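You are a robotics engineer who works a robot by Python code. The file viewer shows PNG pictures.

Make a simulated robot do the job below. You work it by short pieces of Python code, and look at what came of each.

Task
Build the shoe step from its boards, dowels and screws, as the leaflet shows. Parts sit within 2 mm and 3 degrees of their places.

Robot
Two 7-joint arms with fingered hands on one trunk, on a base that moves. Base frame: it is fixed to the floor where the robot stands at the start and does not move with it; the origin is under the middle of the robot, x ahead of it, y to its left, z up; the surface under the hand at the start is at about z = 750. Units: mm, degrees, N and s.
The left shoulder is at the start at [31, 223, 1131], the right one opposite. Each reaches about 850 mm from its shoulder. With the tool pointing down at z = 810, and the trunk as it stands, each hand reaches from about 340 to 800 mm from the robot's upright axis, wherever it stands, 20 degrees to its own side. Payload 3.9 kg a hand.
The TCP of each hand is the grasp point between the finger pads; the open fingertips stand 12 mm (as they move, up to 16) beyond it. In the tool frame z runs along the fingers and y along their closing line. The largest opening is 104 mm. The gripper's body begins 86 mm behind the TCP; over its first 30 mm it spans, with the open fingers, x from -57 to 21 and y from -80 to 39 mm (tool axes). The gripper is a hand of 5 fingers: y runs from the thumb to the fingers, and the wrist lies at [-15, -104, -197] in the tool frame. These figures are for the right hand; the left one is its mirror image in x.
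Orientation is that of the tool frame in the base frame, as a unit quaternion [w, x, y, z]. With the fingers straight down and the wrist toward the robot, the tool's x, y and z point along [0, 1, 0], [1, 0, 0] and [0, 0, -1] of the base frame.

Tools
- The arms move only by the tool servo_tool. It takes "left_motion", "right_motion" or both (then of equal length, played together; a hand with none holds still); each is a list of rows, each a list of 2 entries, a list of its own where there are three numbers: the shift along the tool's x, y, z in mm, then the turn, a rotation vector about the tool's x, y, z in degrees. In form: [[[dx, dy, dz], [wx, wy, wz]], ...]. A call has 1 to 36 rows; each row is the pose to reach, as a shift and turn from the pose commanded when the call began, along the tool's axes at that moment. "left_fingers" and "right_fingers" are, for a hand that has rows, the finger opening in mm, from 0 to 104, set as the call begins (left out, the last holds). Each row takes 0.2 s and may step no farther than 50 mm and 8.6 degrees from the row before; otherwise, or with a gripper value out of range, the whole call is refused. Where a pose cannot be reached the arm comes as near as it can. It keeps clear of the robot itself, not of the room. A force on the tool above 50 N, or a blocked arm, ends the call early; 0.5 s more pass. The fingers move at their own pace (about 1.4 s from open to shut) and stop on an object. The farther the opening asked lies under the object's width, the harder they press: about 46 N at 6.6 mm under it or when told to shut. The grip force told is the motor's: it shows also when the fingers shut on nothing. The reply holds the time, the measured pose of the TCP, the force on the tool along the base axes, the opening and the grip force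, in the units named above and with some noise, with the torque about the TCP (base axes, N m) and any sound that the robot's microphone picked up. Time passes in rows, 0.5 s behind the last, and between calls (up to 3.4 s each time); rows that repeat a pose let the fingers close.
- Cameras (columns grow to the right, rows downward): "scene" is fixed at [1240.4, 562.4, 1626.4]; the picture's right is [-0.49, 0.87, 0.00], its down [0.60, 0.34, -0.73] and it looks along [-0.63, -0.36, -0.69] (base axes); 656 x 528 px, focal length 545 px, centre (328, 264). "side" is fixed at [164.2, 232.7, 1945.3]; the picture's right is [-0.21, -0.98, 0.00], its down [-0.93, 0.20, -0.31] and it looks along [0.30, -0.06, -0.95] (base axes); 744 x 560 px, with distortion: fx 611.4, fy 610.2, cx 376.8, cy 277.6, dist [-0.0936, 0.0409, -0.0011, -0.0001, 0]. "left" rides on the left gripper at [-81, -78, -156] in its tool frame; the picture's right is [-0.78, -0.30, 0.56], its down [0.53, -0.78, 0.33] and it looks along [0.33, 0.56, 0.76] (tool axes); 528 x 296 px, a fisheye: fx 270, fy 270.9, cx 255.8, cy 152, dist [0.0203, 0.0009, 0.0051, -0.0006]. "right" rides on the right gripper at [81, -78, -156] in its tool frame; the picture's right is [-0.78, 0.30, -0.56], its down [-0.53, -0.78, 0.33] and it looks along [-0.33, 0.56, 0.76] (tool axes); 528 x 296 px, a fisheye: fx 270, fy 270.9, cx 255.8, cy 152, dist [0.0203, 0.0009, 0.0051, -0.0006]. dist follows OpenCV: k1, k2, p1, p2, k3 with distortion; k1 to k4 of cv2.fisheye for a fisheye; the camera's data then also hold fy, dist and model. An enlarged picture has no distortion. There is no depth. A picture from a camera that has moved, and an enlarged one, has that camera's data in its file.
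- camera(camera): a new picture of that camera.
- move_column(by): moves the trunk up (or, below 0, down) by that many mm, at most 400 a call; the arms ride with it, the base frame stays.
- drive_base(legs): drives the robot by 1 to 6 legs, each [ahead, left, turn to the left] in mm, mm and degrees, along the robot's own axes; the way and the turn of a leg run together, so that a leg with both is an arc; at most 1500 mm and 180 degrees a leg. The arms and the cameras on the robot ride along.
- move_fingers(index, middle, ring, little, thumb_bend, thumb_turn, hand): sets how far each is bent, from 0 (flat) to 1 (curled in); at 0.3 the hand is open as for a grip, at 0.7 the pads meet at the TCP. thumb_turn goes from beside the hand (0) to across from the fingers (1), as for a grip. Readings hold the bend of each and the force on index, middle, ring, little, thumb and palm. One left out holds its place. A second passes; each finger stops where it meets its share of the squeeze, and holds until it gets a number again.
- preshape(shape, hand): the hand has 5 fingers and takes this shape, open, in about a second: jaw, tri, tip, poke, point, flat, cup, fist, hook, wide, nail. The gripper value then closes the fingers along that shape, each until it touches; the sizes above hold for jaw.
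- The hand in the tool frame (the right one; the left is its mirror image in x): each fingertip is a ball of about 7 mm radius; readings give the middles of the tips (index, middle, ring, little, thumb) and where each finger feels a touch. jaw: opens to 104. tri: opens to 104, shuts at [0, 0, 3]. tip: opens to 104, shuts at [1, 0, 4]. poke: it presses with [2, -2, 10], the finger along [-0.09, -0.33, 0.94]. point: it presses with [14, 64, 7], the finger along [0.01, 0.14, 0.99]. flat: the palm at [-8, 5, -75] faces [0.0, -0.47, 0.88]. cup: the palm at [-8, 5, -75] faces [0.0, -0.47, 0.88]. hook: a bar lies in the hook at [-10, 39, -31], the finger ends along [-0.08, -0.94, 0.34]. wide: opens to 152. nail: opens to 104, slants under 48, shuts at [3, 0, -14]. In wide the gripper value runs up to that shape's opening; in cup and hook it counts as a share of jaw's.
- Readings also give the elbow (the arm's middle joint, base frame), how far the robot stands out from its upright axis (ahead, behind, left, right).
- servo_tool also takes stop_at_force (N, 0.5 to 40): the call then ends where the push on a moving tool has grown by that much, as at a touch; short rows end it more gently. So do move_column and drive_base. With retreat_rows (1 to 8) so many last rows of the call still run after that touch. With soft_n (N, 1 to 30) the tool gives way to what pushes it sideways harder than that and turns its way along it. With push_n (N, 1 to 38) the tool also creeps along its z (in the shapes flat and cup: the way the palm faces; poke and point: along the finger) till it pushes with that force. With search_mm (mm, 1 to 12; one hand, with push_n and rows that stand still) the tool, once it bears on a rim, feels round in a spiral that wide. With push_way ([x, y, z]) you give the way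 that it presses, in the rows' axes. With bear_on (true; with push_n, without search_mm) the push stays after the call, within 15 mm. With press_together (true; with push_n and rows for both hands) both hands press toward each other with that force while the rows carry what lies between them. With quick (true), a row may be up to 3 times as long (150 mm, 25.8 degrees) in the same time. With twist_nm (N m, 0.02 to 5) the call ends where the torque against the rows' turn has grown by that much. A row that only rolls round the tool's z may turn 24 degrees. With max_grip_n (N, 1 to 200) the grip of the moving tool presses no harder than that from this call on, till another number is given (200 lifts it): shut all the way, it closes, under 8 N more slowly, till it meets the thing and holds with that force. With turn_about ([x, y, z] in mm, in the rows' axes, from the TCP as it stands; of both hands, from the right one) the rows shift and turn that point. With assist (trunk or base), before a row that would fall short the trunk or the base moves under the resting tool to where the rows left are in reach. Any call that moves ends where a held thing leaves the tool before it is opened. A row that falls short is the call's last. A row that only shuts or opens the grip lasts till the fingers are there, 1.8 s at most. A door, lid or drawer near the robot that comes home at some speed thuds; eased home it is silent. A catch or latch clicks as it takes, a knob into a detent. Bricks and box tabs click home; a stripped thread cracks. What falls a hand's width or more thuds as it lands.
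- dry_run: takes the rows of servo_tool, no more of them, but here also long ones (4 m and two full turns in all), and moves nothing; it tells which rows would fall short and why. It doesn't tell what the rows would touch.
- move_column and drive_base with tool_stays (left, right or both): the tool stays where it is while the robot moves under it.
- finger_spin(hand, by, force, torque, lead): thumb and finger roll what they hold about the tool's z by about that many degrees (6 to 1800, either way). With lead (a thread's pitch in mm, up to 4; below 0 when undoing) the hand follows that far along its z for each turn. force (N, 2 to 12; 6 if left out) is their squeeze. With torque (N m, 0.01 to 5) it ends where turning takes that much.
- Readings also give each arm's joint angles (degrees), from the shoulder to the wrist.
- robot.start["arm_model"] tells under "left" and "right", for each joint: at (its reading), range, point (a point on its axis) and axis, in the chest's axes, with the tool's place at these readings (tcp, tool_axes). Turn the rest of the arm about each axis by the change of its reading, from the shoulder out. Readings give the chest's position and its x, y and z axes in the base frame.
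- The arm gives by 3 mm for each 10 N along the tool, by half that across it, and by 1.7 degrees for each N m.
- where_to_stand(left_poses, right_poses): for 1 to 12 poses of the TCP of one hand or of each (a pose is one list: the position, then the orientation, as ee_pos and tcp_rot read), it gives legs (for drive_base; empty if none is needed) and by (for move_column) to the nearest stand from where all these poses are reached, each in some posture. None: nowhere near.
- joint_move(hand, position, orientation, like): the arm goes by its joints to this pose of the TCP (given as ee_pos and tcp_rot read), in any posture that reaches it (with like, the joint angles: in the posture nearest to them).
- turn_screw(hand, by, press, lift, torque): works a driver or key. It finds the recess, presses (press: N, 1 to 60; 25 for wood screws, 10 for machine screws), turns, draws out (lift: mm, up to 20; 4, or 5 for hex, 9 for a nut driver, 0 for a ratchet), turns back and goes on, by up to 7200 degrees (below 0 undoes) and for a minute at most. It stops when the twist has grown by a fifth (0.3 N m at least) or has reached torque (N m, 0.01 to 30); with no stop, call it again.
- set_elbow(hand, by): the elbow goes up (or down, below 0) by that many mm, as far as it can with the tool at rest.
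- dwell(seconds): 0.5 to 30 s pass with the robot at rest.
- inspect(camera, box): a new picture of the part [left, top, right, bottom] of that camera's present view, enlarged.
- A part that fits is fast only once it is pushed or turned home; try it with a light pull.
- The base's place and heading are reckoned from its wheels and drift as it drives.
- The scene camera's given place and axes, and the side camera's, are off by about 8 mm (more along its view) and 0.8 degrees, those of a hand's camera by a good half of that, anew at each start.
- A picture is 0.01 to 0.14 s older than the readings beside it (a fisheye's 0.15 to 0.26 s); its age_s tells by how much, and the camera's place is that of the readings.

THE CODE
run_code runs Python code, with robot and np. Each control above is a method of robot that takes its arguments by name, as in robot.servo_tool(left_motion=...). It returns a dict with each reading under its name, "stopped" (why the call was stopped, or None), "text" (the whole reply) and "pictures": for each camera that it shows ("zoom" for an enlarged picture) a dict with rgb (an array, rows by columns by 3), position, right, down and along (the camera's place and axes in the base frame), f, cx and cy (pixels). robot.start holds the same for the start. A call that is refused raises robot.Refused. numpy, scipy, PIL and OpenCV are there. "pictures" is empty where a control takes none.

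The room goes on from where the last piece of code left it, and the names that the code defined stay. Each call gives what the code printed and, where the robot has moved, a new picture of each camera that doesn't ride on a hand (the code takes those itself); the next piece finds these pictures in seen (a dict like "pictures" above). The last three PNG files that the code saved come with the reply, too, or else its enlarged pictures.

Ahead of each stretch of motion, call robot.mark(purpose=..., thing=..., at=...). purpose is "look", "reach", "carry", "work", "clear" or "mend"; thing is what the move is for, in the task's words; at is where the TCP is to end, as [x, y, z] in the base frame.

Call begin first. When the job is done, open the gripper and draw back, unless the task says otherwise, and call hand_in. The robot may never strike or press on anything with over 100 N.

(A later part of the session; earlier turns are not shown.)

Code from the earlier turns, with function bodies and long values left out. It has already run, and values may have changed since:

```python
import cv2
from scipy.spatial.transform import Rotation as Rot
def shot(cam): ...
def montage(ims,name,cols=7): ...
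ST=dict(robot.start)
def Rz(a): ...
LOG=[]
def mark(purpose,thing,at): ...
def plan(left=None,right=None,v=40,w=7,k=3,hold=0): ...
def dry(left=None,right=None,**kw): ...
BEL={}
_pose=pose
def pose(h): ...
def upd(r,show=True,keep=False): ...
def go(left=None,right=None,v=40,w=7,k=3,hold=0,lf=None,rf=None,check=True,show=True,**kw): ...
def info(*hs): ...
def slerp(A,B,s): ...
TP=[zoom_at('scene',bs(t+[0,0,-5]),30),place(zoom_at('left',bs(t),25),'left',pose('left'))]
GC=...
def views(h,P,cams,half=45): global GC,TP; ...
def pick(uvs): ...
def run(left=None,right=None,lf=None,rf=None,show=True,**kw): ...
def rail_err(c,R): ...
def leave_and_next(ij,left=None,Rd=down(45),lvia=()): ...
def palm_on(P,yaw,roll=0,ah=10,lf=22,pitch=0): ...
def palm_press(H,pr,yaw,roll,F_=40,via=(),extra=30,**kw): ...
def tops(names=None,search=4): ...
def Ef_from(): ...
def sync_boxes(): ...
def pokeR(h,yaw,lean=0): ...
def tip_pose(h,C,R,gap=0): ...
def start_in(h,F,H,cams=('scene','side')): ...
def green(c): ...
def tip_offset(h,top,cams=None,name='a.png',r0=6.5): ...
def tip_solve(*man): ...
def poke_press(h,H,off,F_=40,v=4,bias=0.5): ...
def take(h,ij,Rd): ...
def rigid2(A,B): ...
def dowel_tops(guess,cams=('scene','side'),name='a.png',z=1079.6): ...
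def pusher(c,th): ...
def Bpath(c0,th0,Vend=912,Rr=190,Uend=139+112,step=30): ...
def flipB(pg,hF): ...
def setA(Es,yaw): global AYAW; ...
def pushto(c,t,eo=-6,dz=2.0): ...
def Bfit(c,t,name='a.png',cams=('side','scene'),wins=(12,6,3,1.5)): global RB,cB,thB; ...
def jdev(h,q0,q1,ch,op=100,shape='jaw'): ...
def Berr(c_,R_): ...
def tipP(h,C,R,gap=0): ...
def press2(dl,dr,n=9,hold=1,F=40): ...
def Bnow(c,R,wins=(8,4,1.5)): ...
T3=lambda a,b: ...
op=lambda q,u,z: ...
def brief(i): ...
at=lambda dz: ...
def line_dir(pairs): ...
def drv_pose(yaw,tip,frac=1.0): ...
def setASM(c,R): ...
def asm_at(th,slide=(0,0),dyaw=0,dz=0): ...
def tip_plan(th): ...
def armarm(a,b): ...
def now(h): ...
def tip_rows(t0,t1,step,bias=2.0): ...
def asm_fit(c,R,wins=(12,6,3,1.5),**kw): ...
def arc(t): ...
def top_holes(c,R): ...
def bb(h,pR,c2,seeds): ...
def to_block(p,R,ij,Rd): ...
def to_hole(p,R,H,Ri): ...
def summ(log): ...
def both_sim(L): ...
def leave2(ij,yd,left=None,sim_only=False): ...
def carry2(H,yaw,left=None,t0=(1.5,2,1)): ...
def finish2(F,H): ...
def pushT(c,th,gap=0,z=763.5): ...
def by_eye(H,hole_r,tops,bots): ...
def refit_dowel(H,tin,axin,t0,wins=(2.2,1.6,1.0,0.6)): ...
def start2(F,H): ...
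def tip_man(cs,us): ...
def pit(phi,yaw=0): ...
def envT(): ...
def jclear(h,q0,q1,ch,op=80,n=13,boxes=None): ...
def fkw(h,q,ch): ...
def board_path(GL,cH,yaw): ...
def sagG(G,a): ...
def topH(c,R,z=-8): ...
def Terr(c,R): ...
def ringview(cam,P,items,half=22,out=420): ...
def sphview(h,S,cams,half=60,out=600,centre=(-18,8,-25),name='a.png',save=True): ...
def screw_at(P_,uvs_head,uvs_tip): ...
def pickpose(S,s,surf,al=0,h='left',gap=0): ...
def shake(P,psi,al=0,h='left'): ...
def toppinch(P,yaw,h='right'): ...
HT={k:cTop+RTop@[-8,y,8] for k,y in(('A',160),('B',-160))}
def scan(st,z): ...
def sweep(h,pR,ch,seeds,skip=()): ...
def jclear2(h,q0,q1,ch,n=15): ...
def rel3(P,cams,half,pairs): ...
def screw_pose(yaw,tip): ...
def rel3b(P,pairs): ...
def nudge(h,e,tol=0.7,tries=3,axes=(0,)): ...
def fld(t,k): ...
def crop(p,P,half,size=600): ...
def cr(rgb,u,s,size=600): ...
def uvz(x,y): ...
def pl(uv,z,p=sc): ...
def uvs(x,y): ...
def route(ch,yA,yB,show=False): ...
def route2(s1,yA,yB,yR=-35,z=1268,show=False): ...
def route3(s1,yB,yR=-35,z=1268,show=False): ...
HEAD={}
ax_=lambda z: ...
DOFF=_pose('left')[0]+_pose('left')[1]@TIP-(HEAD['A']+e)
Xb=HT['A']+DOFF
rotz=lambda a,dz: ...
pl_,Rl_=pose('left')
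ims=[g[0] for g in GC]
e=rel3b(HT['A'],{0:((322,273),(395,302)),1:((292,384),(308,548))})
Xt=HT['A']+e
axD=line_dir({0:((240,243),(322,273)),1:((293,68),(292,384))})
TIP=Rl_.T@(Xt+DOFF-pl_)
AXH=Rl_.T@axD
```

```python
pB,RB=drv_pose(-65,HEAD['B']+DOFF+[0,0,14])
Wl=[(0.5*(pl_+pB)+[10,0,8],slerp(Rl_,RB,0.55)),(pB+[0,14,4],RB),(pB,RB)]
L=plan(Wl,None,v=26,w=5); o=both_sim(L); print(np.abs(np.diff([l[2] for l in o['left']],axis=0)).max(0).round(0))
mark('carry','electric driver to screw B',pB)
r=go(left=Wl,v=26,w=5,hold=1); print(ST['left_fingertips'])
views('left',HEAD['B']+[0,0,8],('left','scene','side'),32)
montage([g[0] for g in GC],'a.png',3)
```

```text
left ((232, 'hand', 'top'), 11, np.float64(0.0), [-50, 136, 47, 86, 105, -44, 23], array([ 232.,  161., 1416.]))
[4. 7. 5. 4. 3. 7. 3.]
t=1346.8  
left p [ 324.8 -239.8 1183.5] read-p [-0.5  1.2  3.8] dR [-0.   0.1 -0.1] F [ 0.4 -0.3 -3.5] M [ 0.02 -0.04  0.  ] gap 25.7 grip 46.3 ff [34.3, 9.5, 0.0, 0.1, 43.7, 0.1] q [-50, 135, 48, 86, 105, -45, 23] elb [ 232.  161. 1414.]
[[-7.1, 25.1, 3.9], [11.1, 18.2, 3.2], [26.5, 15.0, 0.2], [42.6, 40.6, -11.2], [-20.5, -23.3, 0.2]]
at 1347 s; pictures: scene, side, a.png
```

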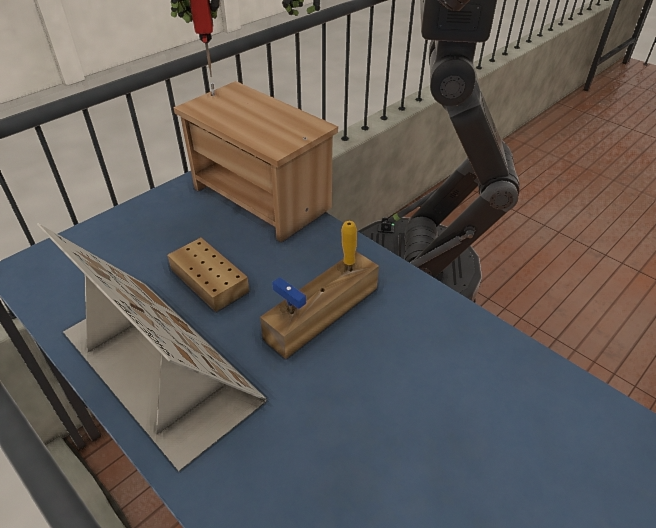

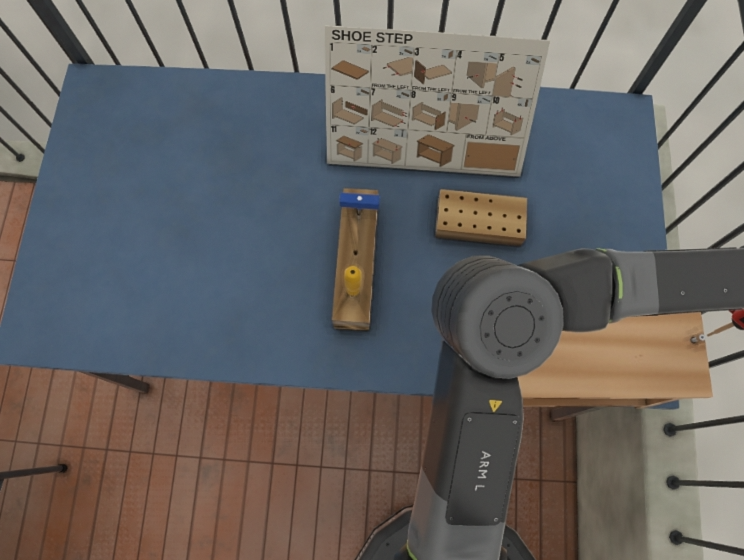

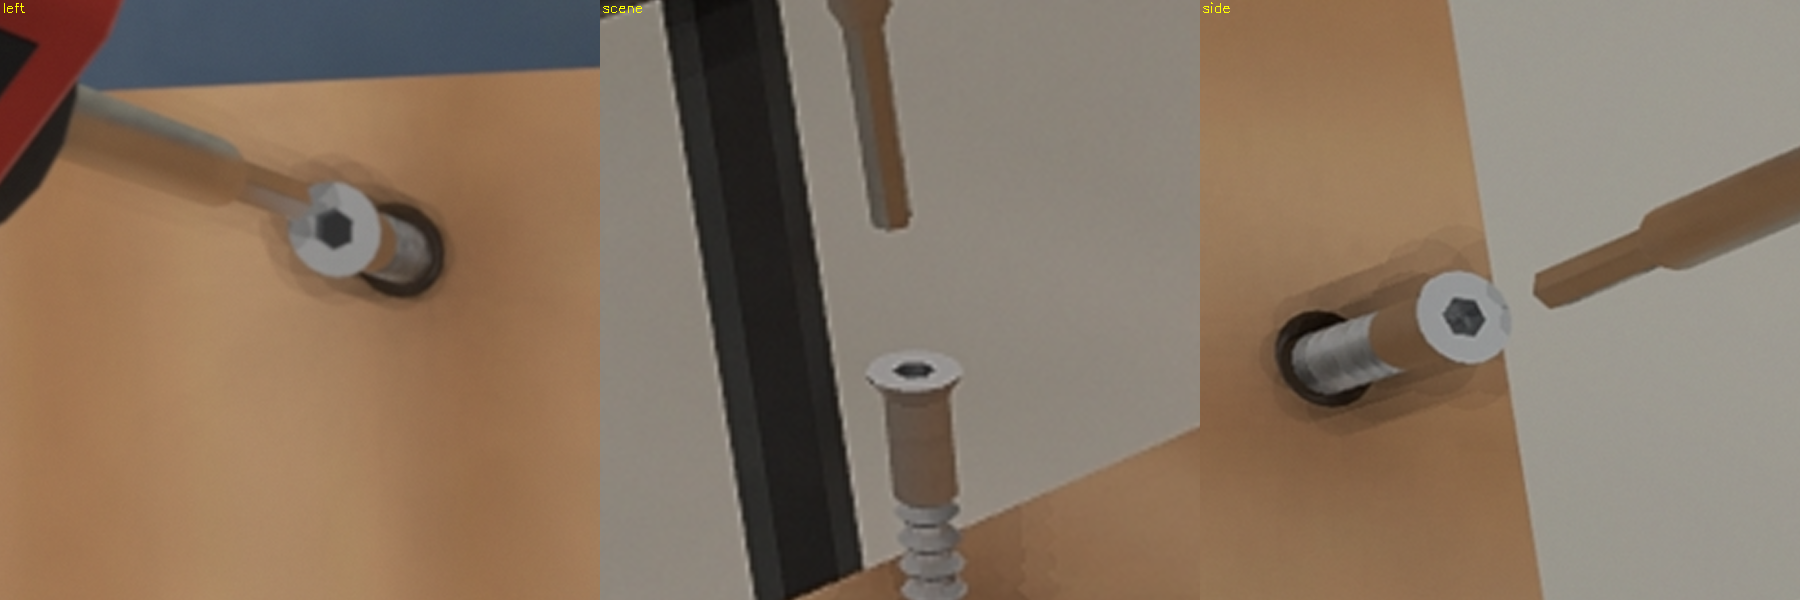

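```python
e=rel3b(HEAD['B'],{0:((298,206),(334,228)),1:((291,222),(314,370)),2:((352,288),(264,317))})
axD=line_dir({0:((70,123),(298,206)),1:((260,10),(291,222)),2:((598,178),(352,288))}); print(np.degrees(axD[:2]).round(1))
pl_,Rl_=pose('left'); tipb=pl_+Rl_@TIP
Qr=Rot.from_rotvec(0.7*np.cross(axD,[0,0,-1.])).as_matrix(); R1=Qr@Rl_; p1=tipb-e+[0.4,-0.2,6]-R1@TIP
mark('reach','screw B in the top',p1)
r=go(left=[(p1,R1)],v=5,w=2,k=1,hold=1); print(ST['left_fingertips'])
views('left',HEAD['B']+[0,0,5],('left','scene','side'),22)
montage([g[0] for g in GC],'a.png',3)
```

```text
rel [-0.64 -0.88 15.9 ] res [-0.68 -0.13  0.22  0.06 -0.06  0.55]
[-0.8 -0.6]
t=1347.6  
left p [ 324.4 -240.2 1173.7] read-p [0.8 1.7 2.2] dR [0.1 0.2 0.1] F [ 0.8 -0.7 -3.5] M [ 0.02 -0.05 -0.01] gap 25.7 grip 45.8 ff [34.3, 9.5, 0.1, 0.0, 43.6, 0.0] q [-51, 135, 48, 87, 102, -45, 25] elb [ 232.  162. 1414.]
[[-7.1, 25.1, 3.9], [11.1, 18.2, 3.2], [26.5, 15.0, 0.2], [42.6, 40.6, -11.2], [-20.5, -23.3, 0.2]]
at 1348 s; pictures: scene, side, a.png
```

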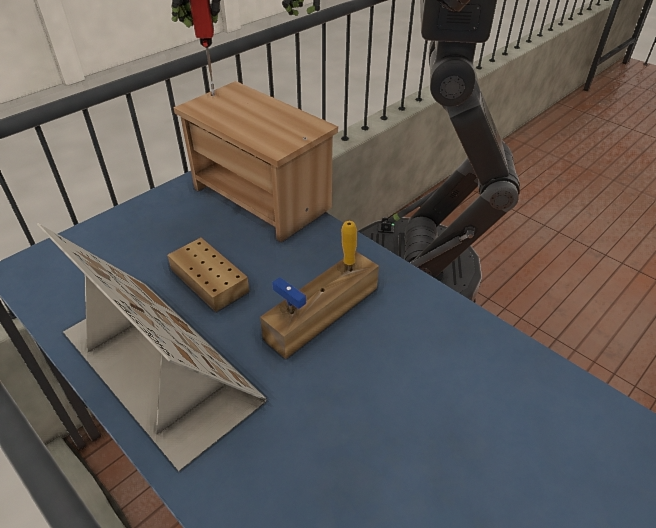

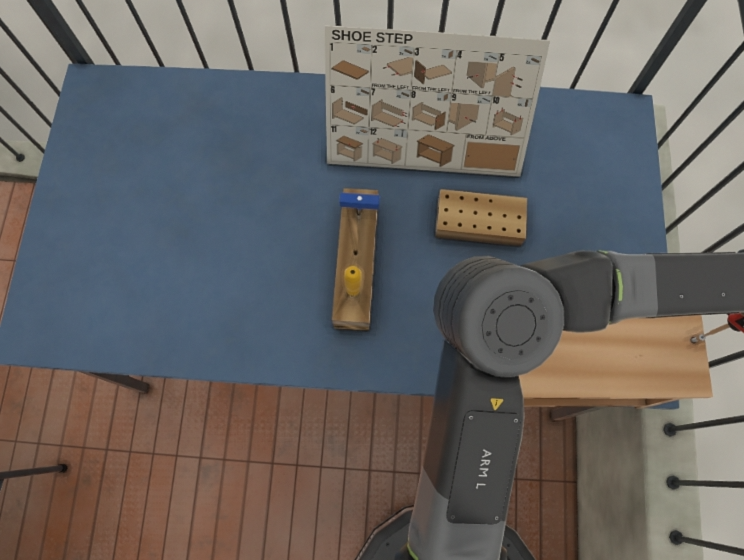

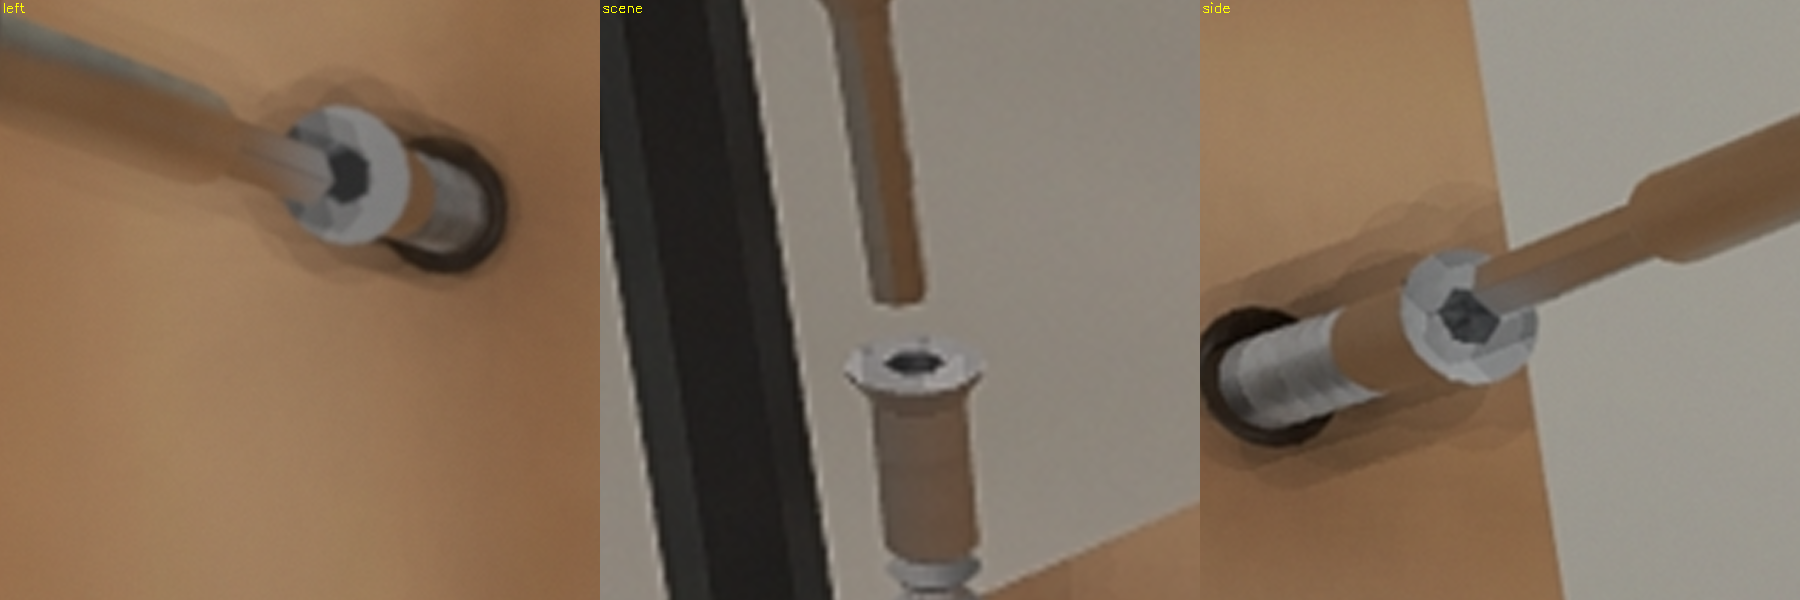

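```python
e=rel3b(HEAD['B'],{0:((308,171),(346,175)),1:((299,295),(314,362)),2:((298,288),(269,316))})
assert np.linalg.norm(e[:2])<1.9 and 3<e[2]<10
pl_,Rl_=pose('left'); DOFFB=_pose('left')[0]+_pose('left')[1]@TIP-(HEAD['B']+e); print('reading-true',DOFFB)
print(robot.dry_run(left_motion=[[[0,0,25],[0,0,0]],[[0,0,50],[0,0,0]]])['text'][:300])
mark('work','screw B in the top',pl_-[0,0,39])
r=upd(robot.turn_screw(hand='left',by=7200,press=37,lift=5)); print([l for l in r['text'].split('\n') if 'turned' in l or 'stopped' in l or 'heard' in l]); BEL.pop('left',None); info('left'); print(ST['left_fingertips'])
views('left',HT['B']+[0,0,8],('left','scene','side'),30); ims=[g[0] for g in GC]
montage(ims,'a.png',3)
```

```text
rel [0.91 0.46 5.5 ] res [ 0.12  0.27 -0.15  0.08  0.22 -0.01]
reading-true [ 0.92 -6.39  0.48]
every row is in reach
left fingertips at the last pose, as now bent (base frame): [[236.0, -350.0, 1121.0], [253.0, -340.0, 1122.0], [269.0, -335.0, 1125.0], [287.0, -358.0, 1136.0], [216.0, -304.0, 1124.0]]
t=1375.8 STOPPED: it turns freely and follows no thread {'turned': 0.0}
['turned: 0.0', 'stopped: it turns freely and follows no thread']
left p [ 309.3 -247.4 1139.1] read-p [0. 0. 0.] dR [0. 0. 0.] F [ 0.5  1.  -2.9] M [-0.02 -0.04 -0.04] gap 25.8 grip 46.1 ff [30.1, 13.9, 0.0, 0.0, 43.9, 0.1] q [-52, 137, 44, 92, 94, -38, 34] elb [ 230.  151. 1414.]
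[[-7.1, 25.7, 3.6], [9.6, 20.8, 3.3], [26.5, 15.0, 0.2], [42.6, 40.6, -11.2], [-14.9, -23.8, 1.2]]
at 1376 s; pictures: scene, side, a.png
```

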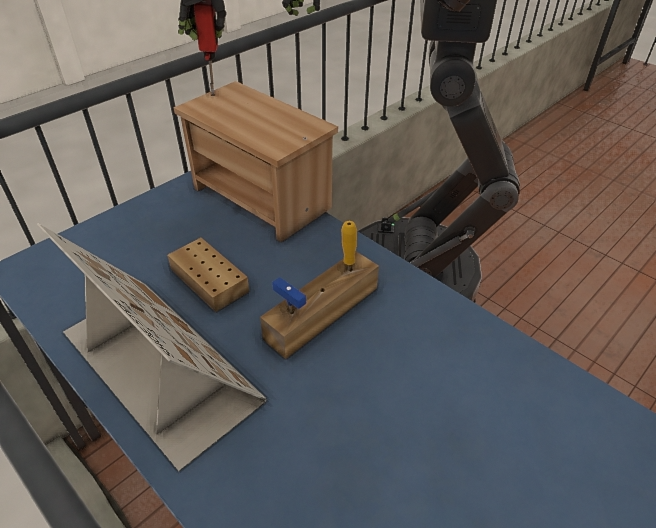

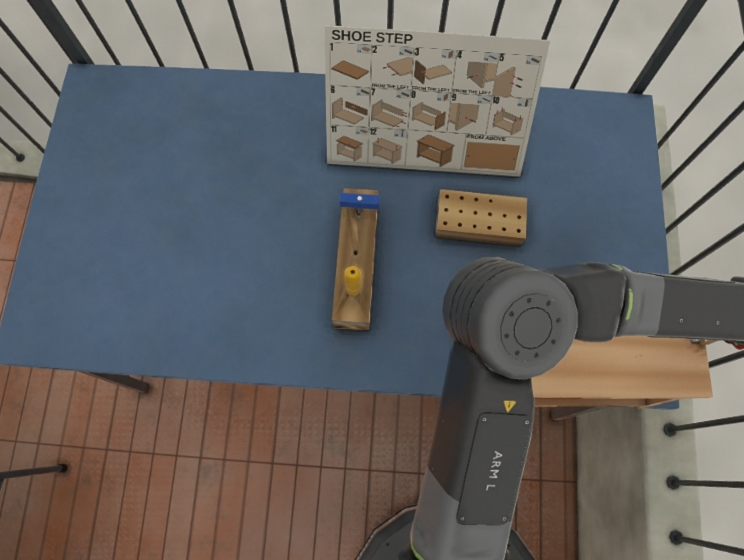

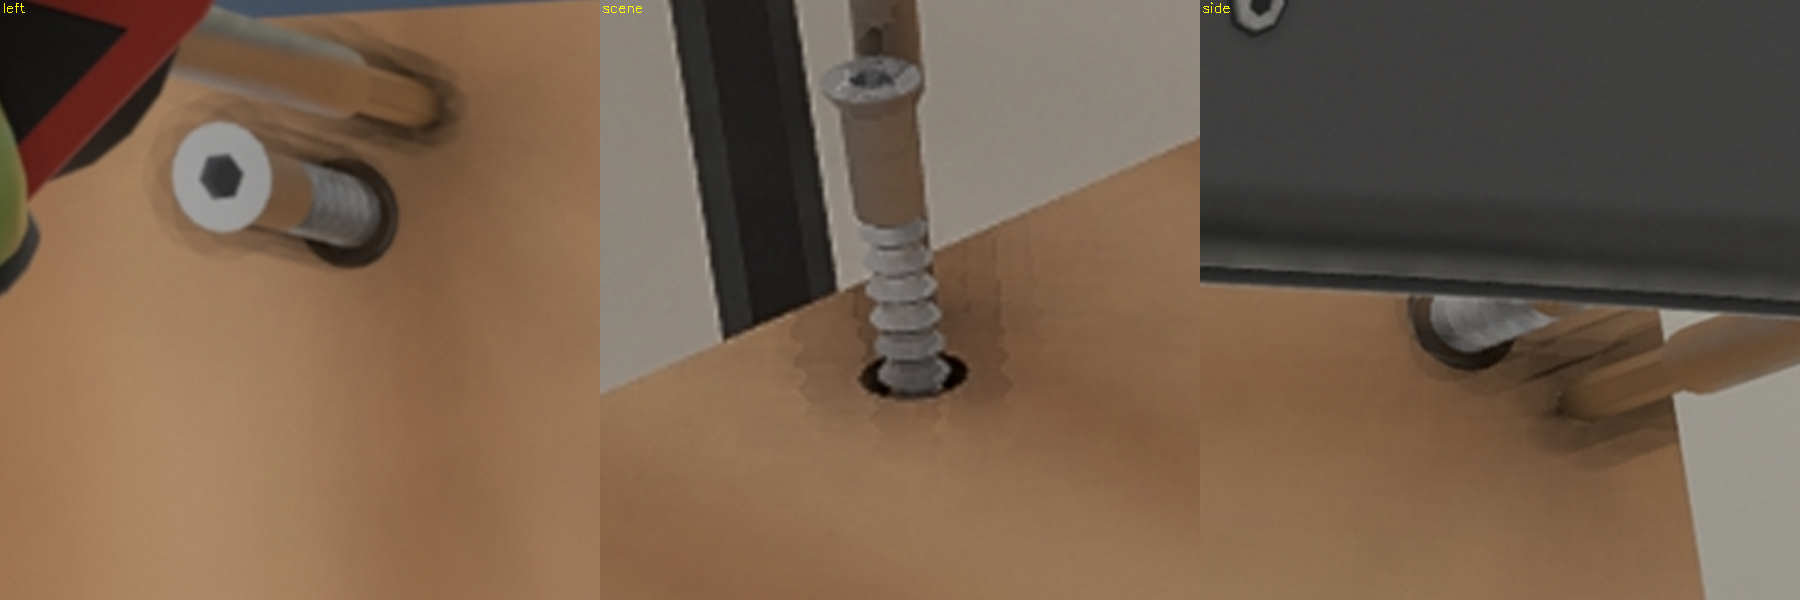

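```python
eb=rel3b(HT['B'],{0:((420,102),(350,212)),2:((378,398),(263,315))})
eh=rel3b(HT['B'],{0:((222,177),(350,212)),1:((271,80),(314,375))})
pl_,Rl_=pose('left'); print(Rl_[:,2],Rl_@AXH, pl_+Rl_@TIP-DOFFB-HT['B'])
print(LOG[-1])
views('left',HT['B']+[-5,-5,75],('scene',),100); z1=GC[0][0]
q=shot('right'); montage([z1,cv2.resize(q['rgb'],(1070,600))[:,:600].copy(),cv2.resize(q['rgb'],(1070,600))[:,470:].copy()],'a.png',3)
```

```text
rel [ -7.73 -10.85  -0.2 ] res [ 0.03  0.01  0.01 -0.03]
rel [-0.2  -0.61 30.77] res [ 0.18  0.15 -0.26 -0.06]
[ 0.04 -0.03 -1.  ] [ 0.05  0.   -1.  ] [-10.99  -8.7   -0.27]
time_s: 1375.8
left_ee_pos: [223.7, -325.9, 1139.1]
left_tcp_rot: [0.021, 0.997, 0.067, 0.016]
left_wrist_force: [0.7, 0.8, -2.9]
left_moment: [-0.03, -0.03, -0.04]
left_finger_gap: 25.8
left_grasp_force: 46.1
left_shape: jaw
left_bend: [0.55, 0.6, 0.64, 0.46, 0.55, 0.93]
left_finger forces: [30.1, 13.9, 0.0, 0.0, 43.9, 0.1]
left_fingertips: [[-7.1, 25.7, 3.6], [9.6, 20.8, 3.3], [26.5, 15.0, 0.2], [42.6, 40.6, -11.2], [-14.9, -23.8, 1.2]]
left_touch: [[-7.8, 21.7, 4.4], [8.6, 17.6, 4.2], -, -, [-13.4, -19.6, 0.9]]
left_joint angles: [-52.1, 137.1, 44.2, 91.7, 93.9, -38.5, 34.4]
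left_elbow: [266.6, 77.8, 1413.9]
right_ee_pos: [-91.9, -241.4, 1096.5]
right_tcp_rot: [0.001, 0.91, 0.414, 0.0]
right_wrist_force: [-0.9, -0.7, 0.0]
right_moment: [0.01, -0.02, 0.01]
right_finger_gap: 23.1
right_grasp_force: 0.0
right_shape: nail
right_bend: [0.72, 0.93, 0.95, 0.96, 0.5, 1.0]
right_finger forces: [0.0, 0.0, 0.1, 0.1, 0.0, 0.1]
right_fingertips: [[2.1, 18.7, -13.8], [-8.5, -4.5, -47.9], [-24.9, -6.7, -54.9], [-36.5, -7.8, -62.3], [3.5, -20.2, -14.8]]
right_joint angles: [84.6, 31.0, -79.1, 124.5, 57.4, -82.7, 63.8]
right_elbow: [-462.4, -280.7, 1246.3]
trunk travel left (down, up): [-383.0, 9.0]
robot x, y, heading: [-215.7, 132.6, -69.7]
stands out: [638.0, 307.0, 517.0, 441.0]
chest position: [-224.2, 156.1, 1269.9]
chest axes: [[0.3453, -0.9385, -0.0017], [0.9385, 0.3453, -0.0005], [0.0011, -0.0014, 1.0]]
turned: 0.0
stopped: it turns freely and follows no thread
at 1376 s; pictures: a.png
```

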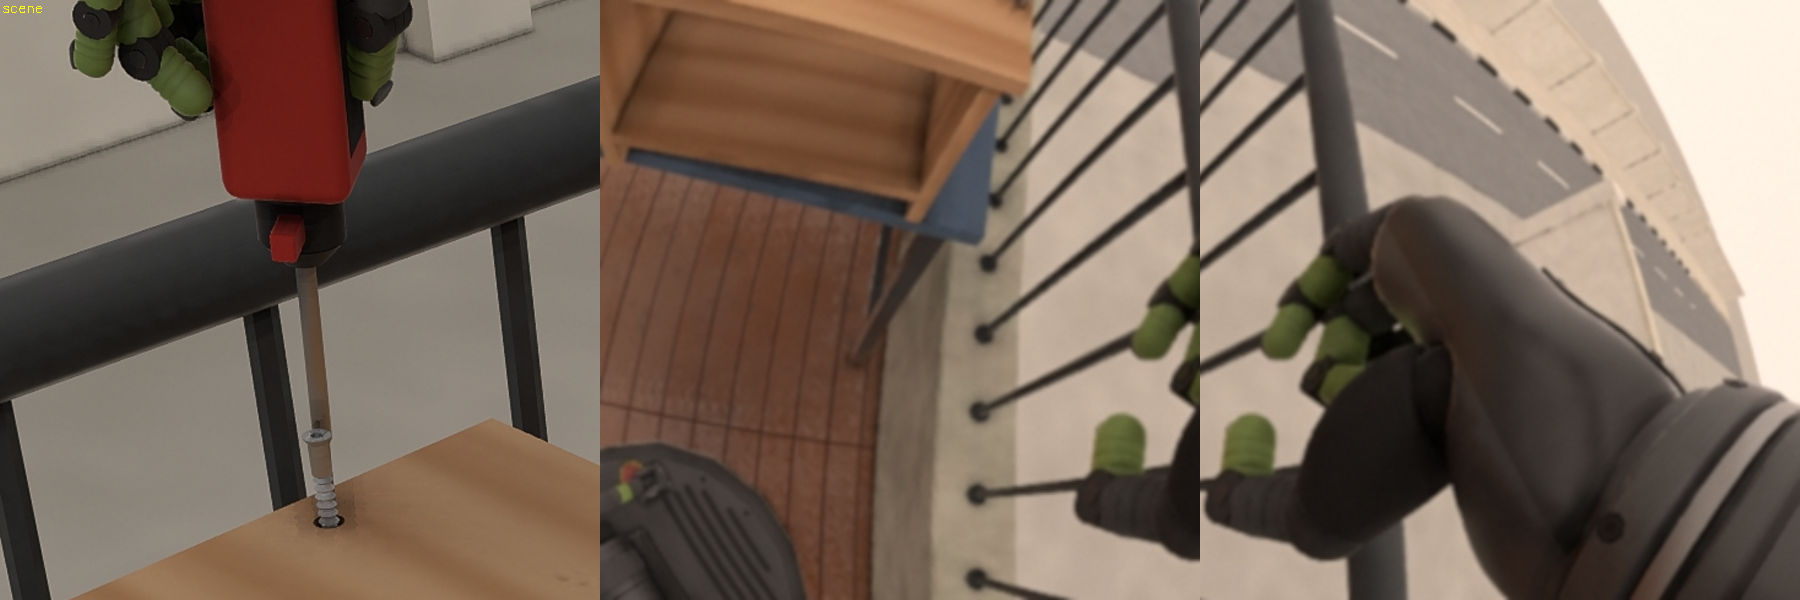

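```python
HEAD['B']=HT['B']+eh
pl_,Rl_=pose('left'); TIP=Rl_.T@(HT['B']+eb+DOFFB-pl_); print(TIP.round(1))
tipb=pl_+Rl_@TIP; 
AXH=np.array([0.012,-0.025,1.]); AXH/=np.linalg.norm(AXH)
p1,R1=drv_pose(-65,HEAD['B']+DOFFB+[0,0,10])
W=[(pl_+[-0.5,-1,12],Rl_),(pl_+[-1,-1.5,38],Rl_),(p1+[0,0,2],R1),(p1,R1)]
mark('mend','screw B in the top',p1)
r=go(left=W,v=9,w=2,k=1,hold=1); print(ST['left_fingertips'])
views('left',HEAD['B']+[0,0,8],('left','scene','side'),32); ims=[g[0] for g in GC]; TP0,GC0=TP,GC
montage(ims,'a.png',3)
views('left',HT['B']+eb,('left','scene','side'),18); montage([g[0] for g in GC],'b.png',3); TP,GC=TP0,GC0
```

```text
[ -2.9   0.7 149. ]
t=1377.6  
left p [ 323.6 -237.1 1180.1] read-p [-1.  -1.8  0.1] dR [0.1 0.  0.1] F [ 0.2 -1.2 -3.4] M [ 0.01 -0.03  0.02] gap 25.8 grip 46.0 ff [29.9, 14.0, 0.1, 0.0, 43.9, 0.0] q [-50, 135, 48, 87, 104, -45, 24] elb [ 233.  163. 1415.]
[[-7.1, 25.7, 3.6], [9.6, 20.8, 3.3], [26.5, 15.0, 0.2], [42.6, 40.6, -11.2], [-14.9, -23.8, 1.2]]
at 1378 s; pictures: scene, side, a.png, b.png
```

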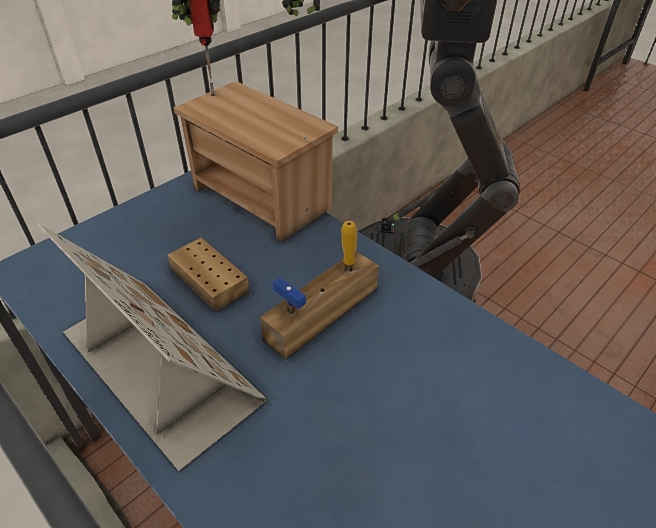

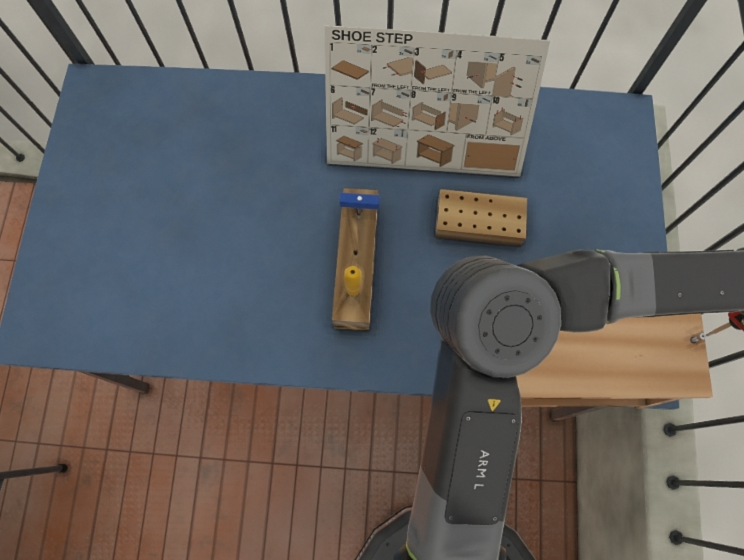

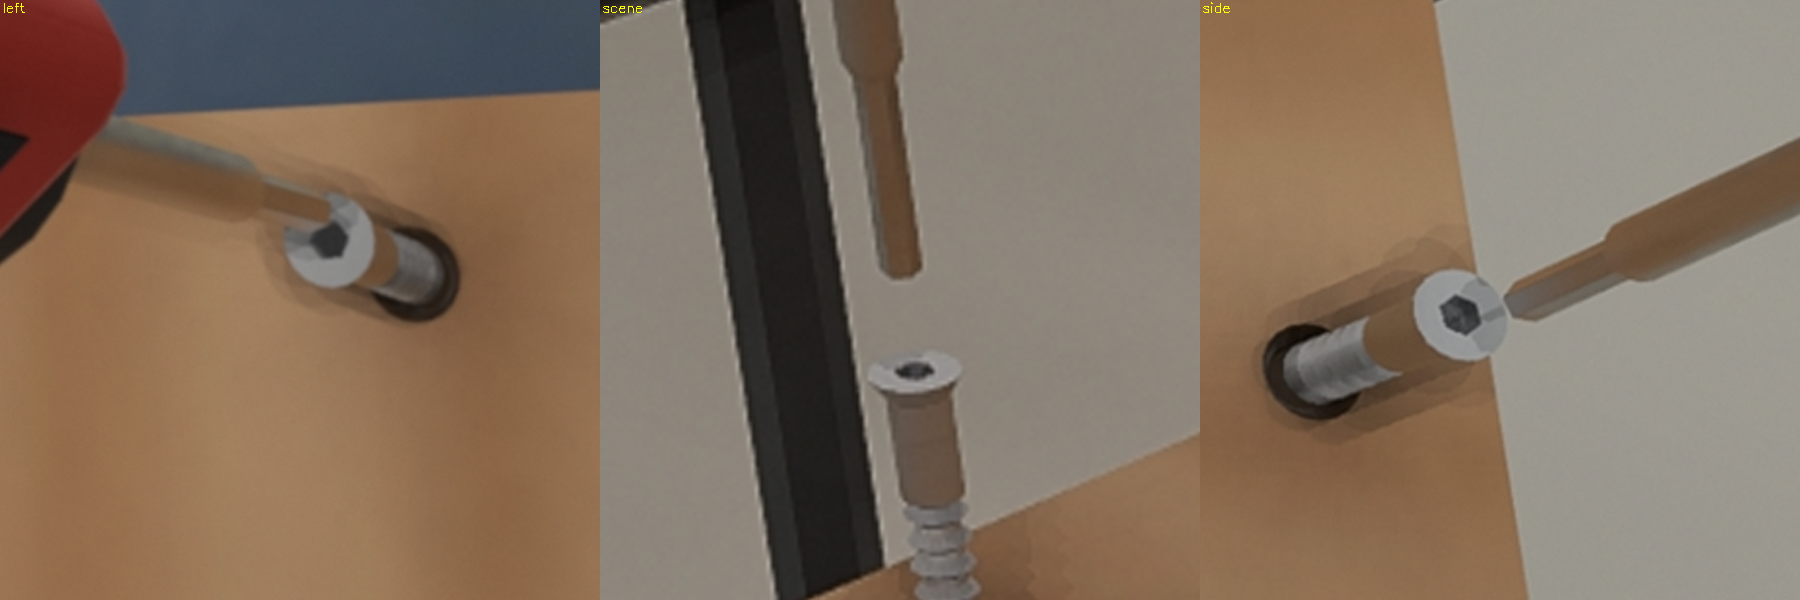

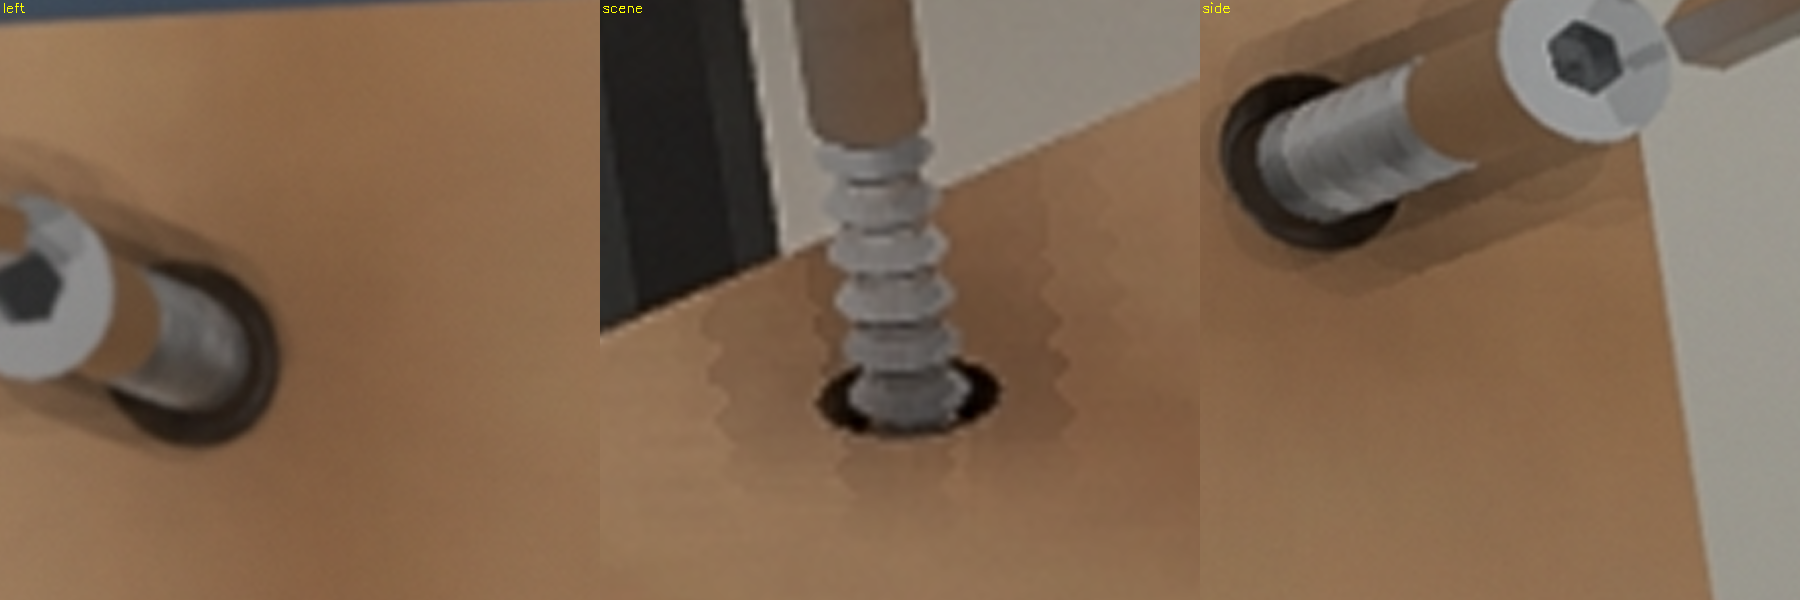

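```python
e=rel3b(HEAD['B'],{0:((314,217),(329,241)),1:((301,270),(314,371)),2:((322,300),(260,315))})
axD=line_dir({0:((90,143),(314,217)),1:((266,10),(301,270)),2:((598,172),(322,300))}); print(np.degrees(axD[:2]).round(1))
pl_,Rl_=pose('left'); print(np.degrees(Rl_[:2,2]).round(1),(Rl_.T@axD).round(3))
```

```text
rel [-1.11 -1.25 10.3 ] res [-0.76  0.18  0.08  0.19  0.21  0.73]
[-0.7 -1.6]
[-0.  -1.6] [-0.01 -0.    1.  ]
at 1378 s; pictures: none, as the robot has not moved
```

```python
AXH=Rl_.T@axD; tipb=pl_+Rl_@TIP; DOFFB=_pose('left')[0]+_pose('left')[1]@TIP-(HEAD['B']+e); TIP=np.array([-3.5,1.5,149.]); tipb=pl_+Rl_@TIP
a_=0.5*(axD+Rl_[:,2]); Qr=Rot.from_rotvec(np.cross(a_/np.linalg.norm(a_),[0,0,-1.])).as_matrix(); R1=Qr@Rl_; p1=tipb-e+[0,0,5.5]-R1@TIP
r=go(left=[(p1,R1)],v=3,w=1,k=1,hold=1); print(ST['left_fingertips'])
views('left',HEAD['B']+[0,0,5],('left','scene','side'),22)
montage([g[0] for g in GC],'a.png',3)
```

```text
t=1378.5  
left p [ 323.8 -240.1 1175.5] read-p [ 1.1 -0.3 -1. ] dR [-0.   0.1 -0.2] F [ 0.5  0.5 -2.3] M [ 0.05 -0.01  0.02] gap 25.8 grip 46.3 ff [29.9, 13.9, 0.1, 0.0, 43.8, 0.0] q [-51, 136, 48, 86, 104, -45, 23] elb [ 230.  156. 1414.]
[[-7.1, 25.7, 3.6], [9.6, 20.8, 3.3], [26.5, 15.0, 0.2], [42.6, 40.6, -11.2], [-14.9, -23.8, 1.2]]
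at 1379 s; pictures: scene, side, a.png
```

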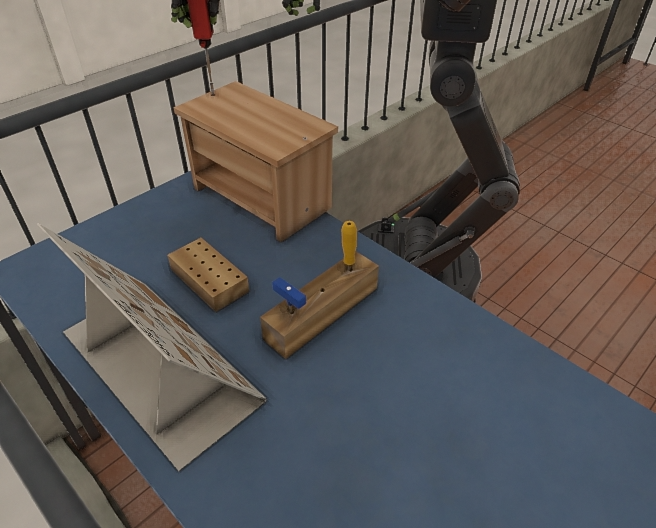

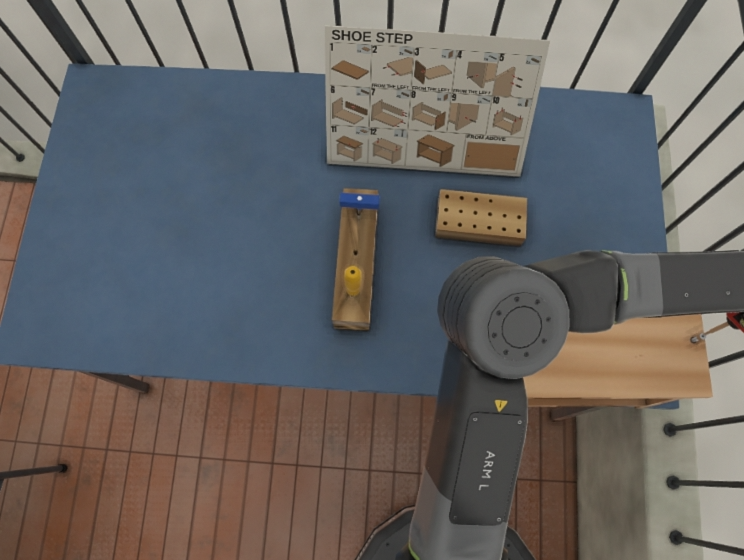

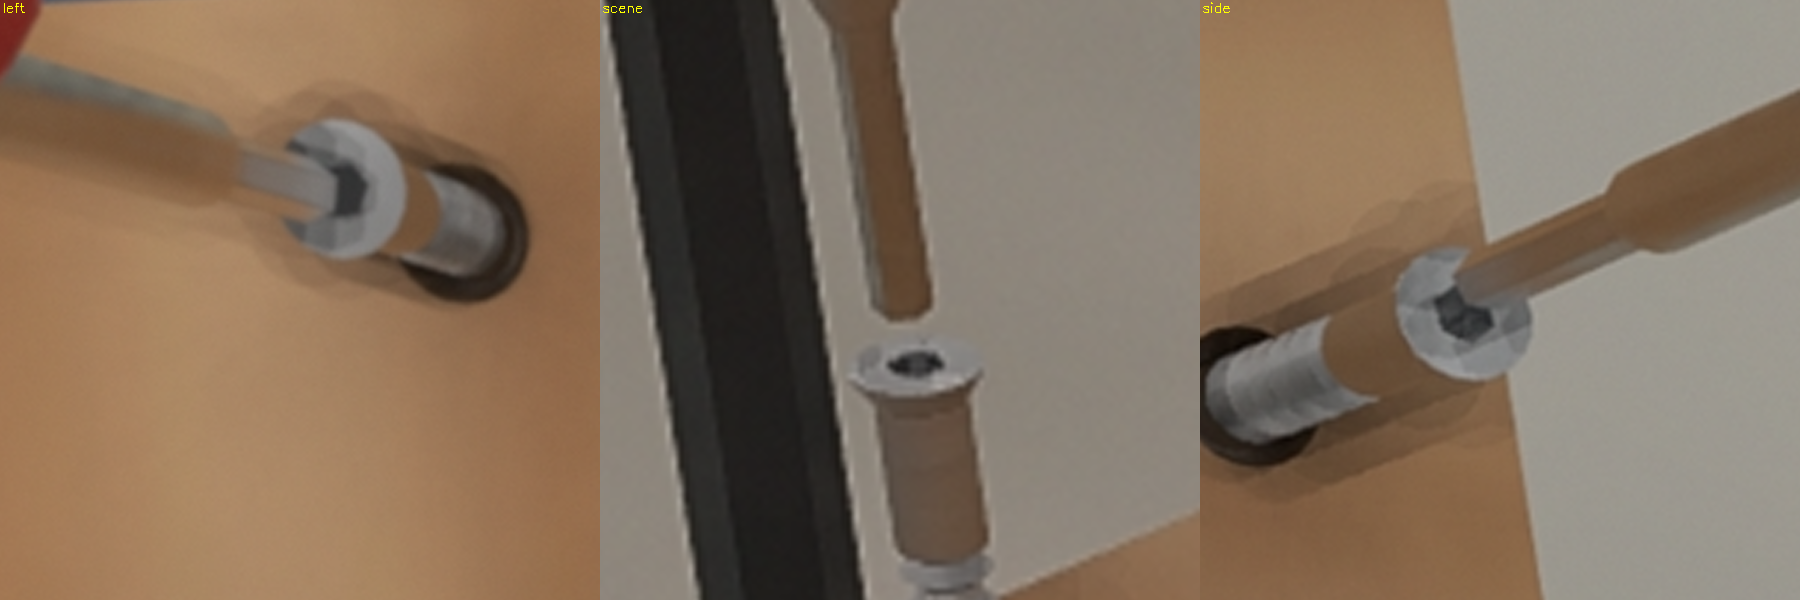

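```python
e=rel3b(HEAD['B'],{0:((312,190),(343,189)),1:((302,308),(317,364)),2:((283,279),(264,314))})
axD=line_dir({0:((10,112),(312,190)),1:((263,40),(302,308)),2:((598,133),(283,279))}); print(np.degrees(axD[:2]).round(1))
pl_,Rl_=pose('left'); print(np.degrees(Rl_[:2,2]).round(1))
```

```text
rel [1.15 0.73 4.73] res [-0.42  0.3  -0.07  0.18  0.27  0.48]
[-0.9 -1.2]
[0.3 0. ]
at 1379 s; pictures: none, as the robot has not moved
```

```python
DOFFB=_pose('left')[0]+_pose('left')[1]@TIP-(HEAD['B']+e)
mark('work','screw B in the top',pl_-[0,0,37])
r=upd(robot.turn_screw(hand='left',by=7200,press=37,lift=5)); print([l for l in r['text'].split('\n') if 'turned' in l or 'stopped' in l or 'heard' in l]); BEL.pop('left',None); info('left'); print(ST['left_fingertips'])
views('left',HT['B']+[0,0,8],('left','scene','side'),30); ims=[g[0] for g in GC]
montage(ims,'a.png',3)
```

```text
t=1403.7 STOPPED: the twist has grown {'heard': 'click', 'turned': 0.0}
['heard: click', 'turned: 0.0', 'stopped: the twist has grown']
left p [ 323.1 -242.7 1135.1] read-p [0. 0. 0.] dR [0. 0. 0.] F [-1.1  0.3 -4.9] M [0.01 0.2  0.53] gap 25.8 grip 45.7 ff [48.7, 10.8, 0.0, 0.1, 60.5, 0.5] q [-52, 139, 42, 88, 97, -41, 36] elb [ 230.  143. 1414.]
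[[-6.5, 25.1, 4.4], [10.4, 17.8, 2.9], [26.5, 15.0, 0.2], [42.6, 40.6, -11.2], [-20.1, -23.0, 0.4]]
at 1404 s; pictures: scene, side, a.png
```

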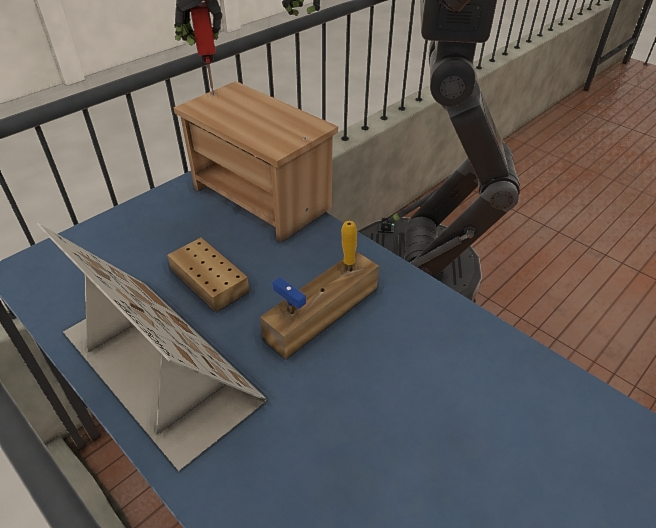

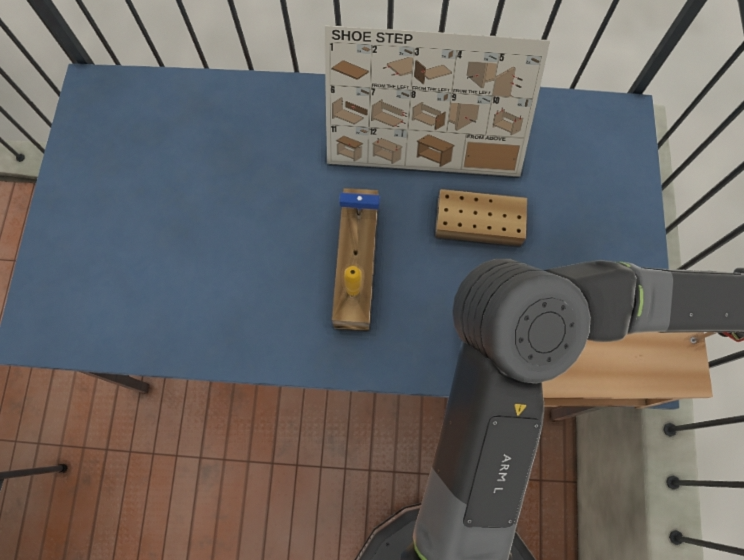

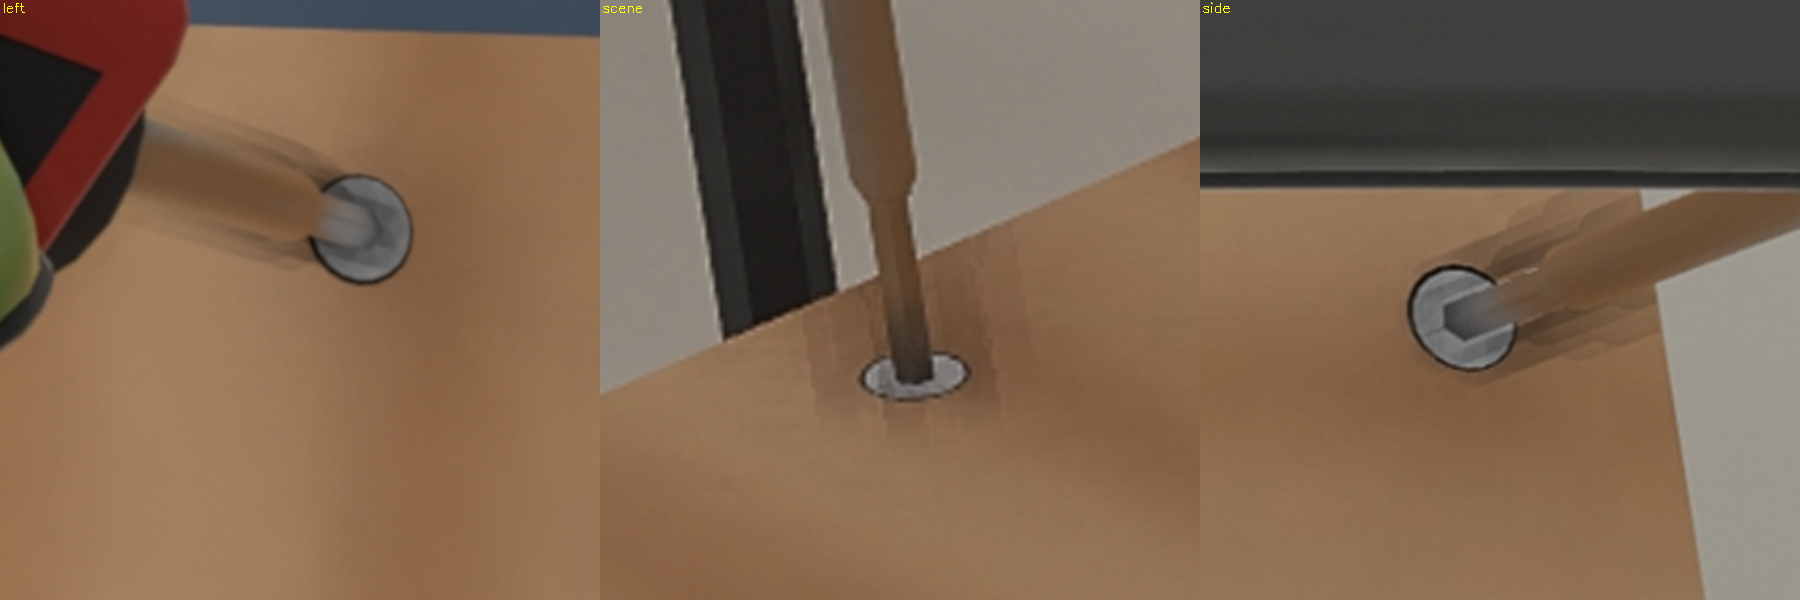

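```python
pl_,Rl_=pose('left'); print('hand yaw',np.degrees(np.arctan2(Rl_[1,1],Rl_[0,1])).round(1),DOFFB)
Xb=HT['B']+DOFFB
rotz=lambda a,dz:(Xb+Rz(a)@(pl_-Xb)+[0,0,dz],Rz(a)@Rl_)
Ls=[rotz(3,0),rotz(6,0),rotz(8,0.5),rotz(9,3),rotz(9,8),rotz(9,16),rotz(9,28),rotz(9,38)]
print(dry(left=Ls) if 'dry' in globals() else None)
mark('clear','screw B in the top',pl_+[0,0,38])
run(left=Ls); print(ST['left_fingertips'],fld(LOG[-1],'left_touch'))
pl_,Rl_=pose('left')
views('left',HT['B']+[0,0,50],('left','scene','side'),65); ims=[g[0] for g in GC]
montage(ims,'a.png',3)
```

```text
hand yaw -59.5 [ 1.59 -7.26 -0.01]
dry 5 rows: ['every row is in reach']
True
t=1405.8  
left p [ 323.7 -243.5 1174.3] read-p [0. 0. 0.] dR [0. 0. 0.] F [ 0.9  1.2 -3.1] M [ 0.02 -0.03 -0.02] gap 25.8 grip 45.8 ff [37.4, 12.3, 0.0, 0.0, 50.0, 0.3] q [-47, 142, 41, 88, 97, -46, 46] elb [ 214.  136. 1438.]
[[-6.5, 25.1, 4.4], [10.3, 19.2, 3.0], [26.5, 15.0, 0.2], [42.6, 40.6, -11.2], [-20.0, -21.9, 0.2]] [[-7.5, 21.4, 4.0], [8.3, 14.4, 2.9], -, -, [-16.8, -18.8, 1.7]]
at 1406 s; pictures: scene, side, a.png
```

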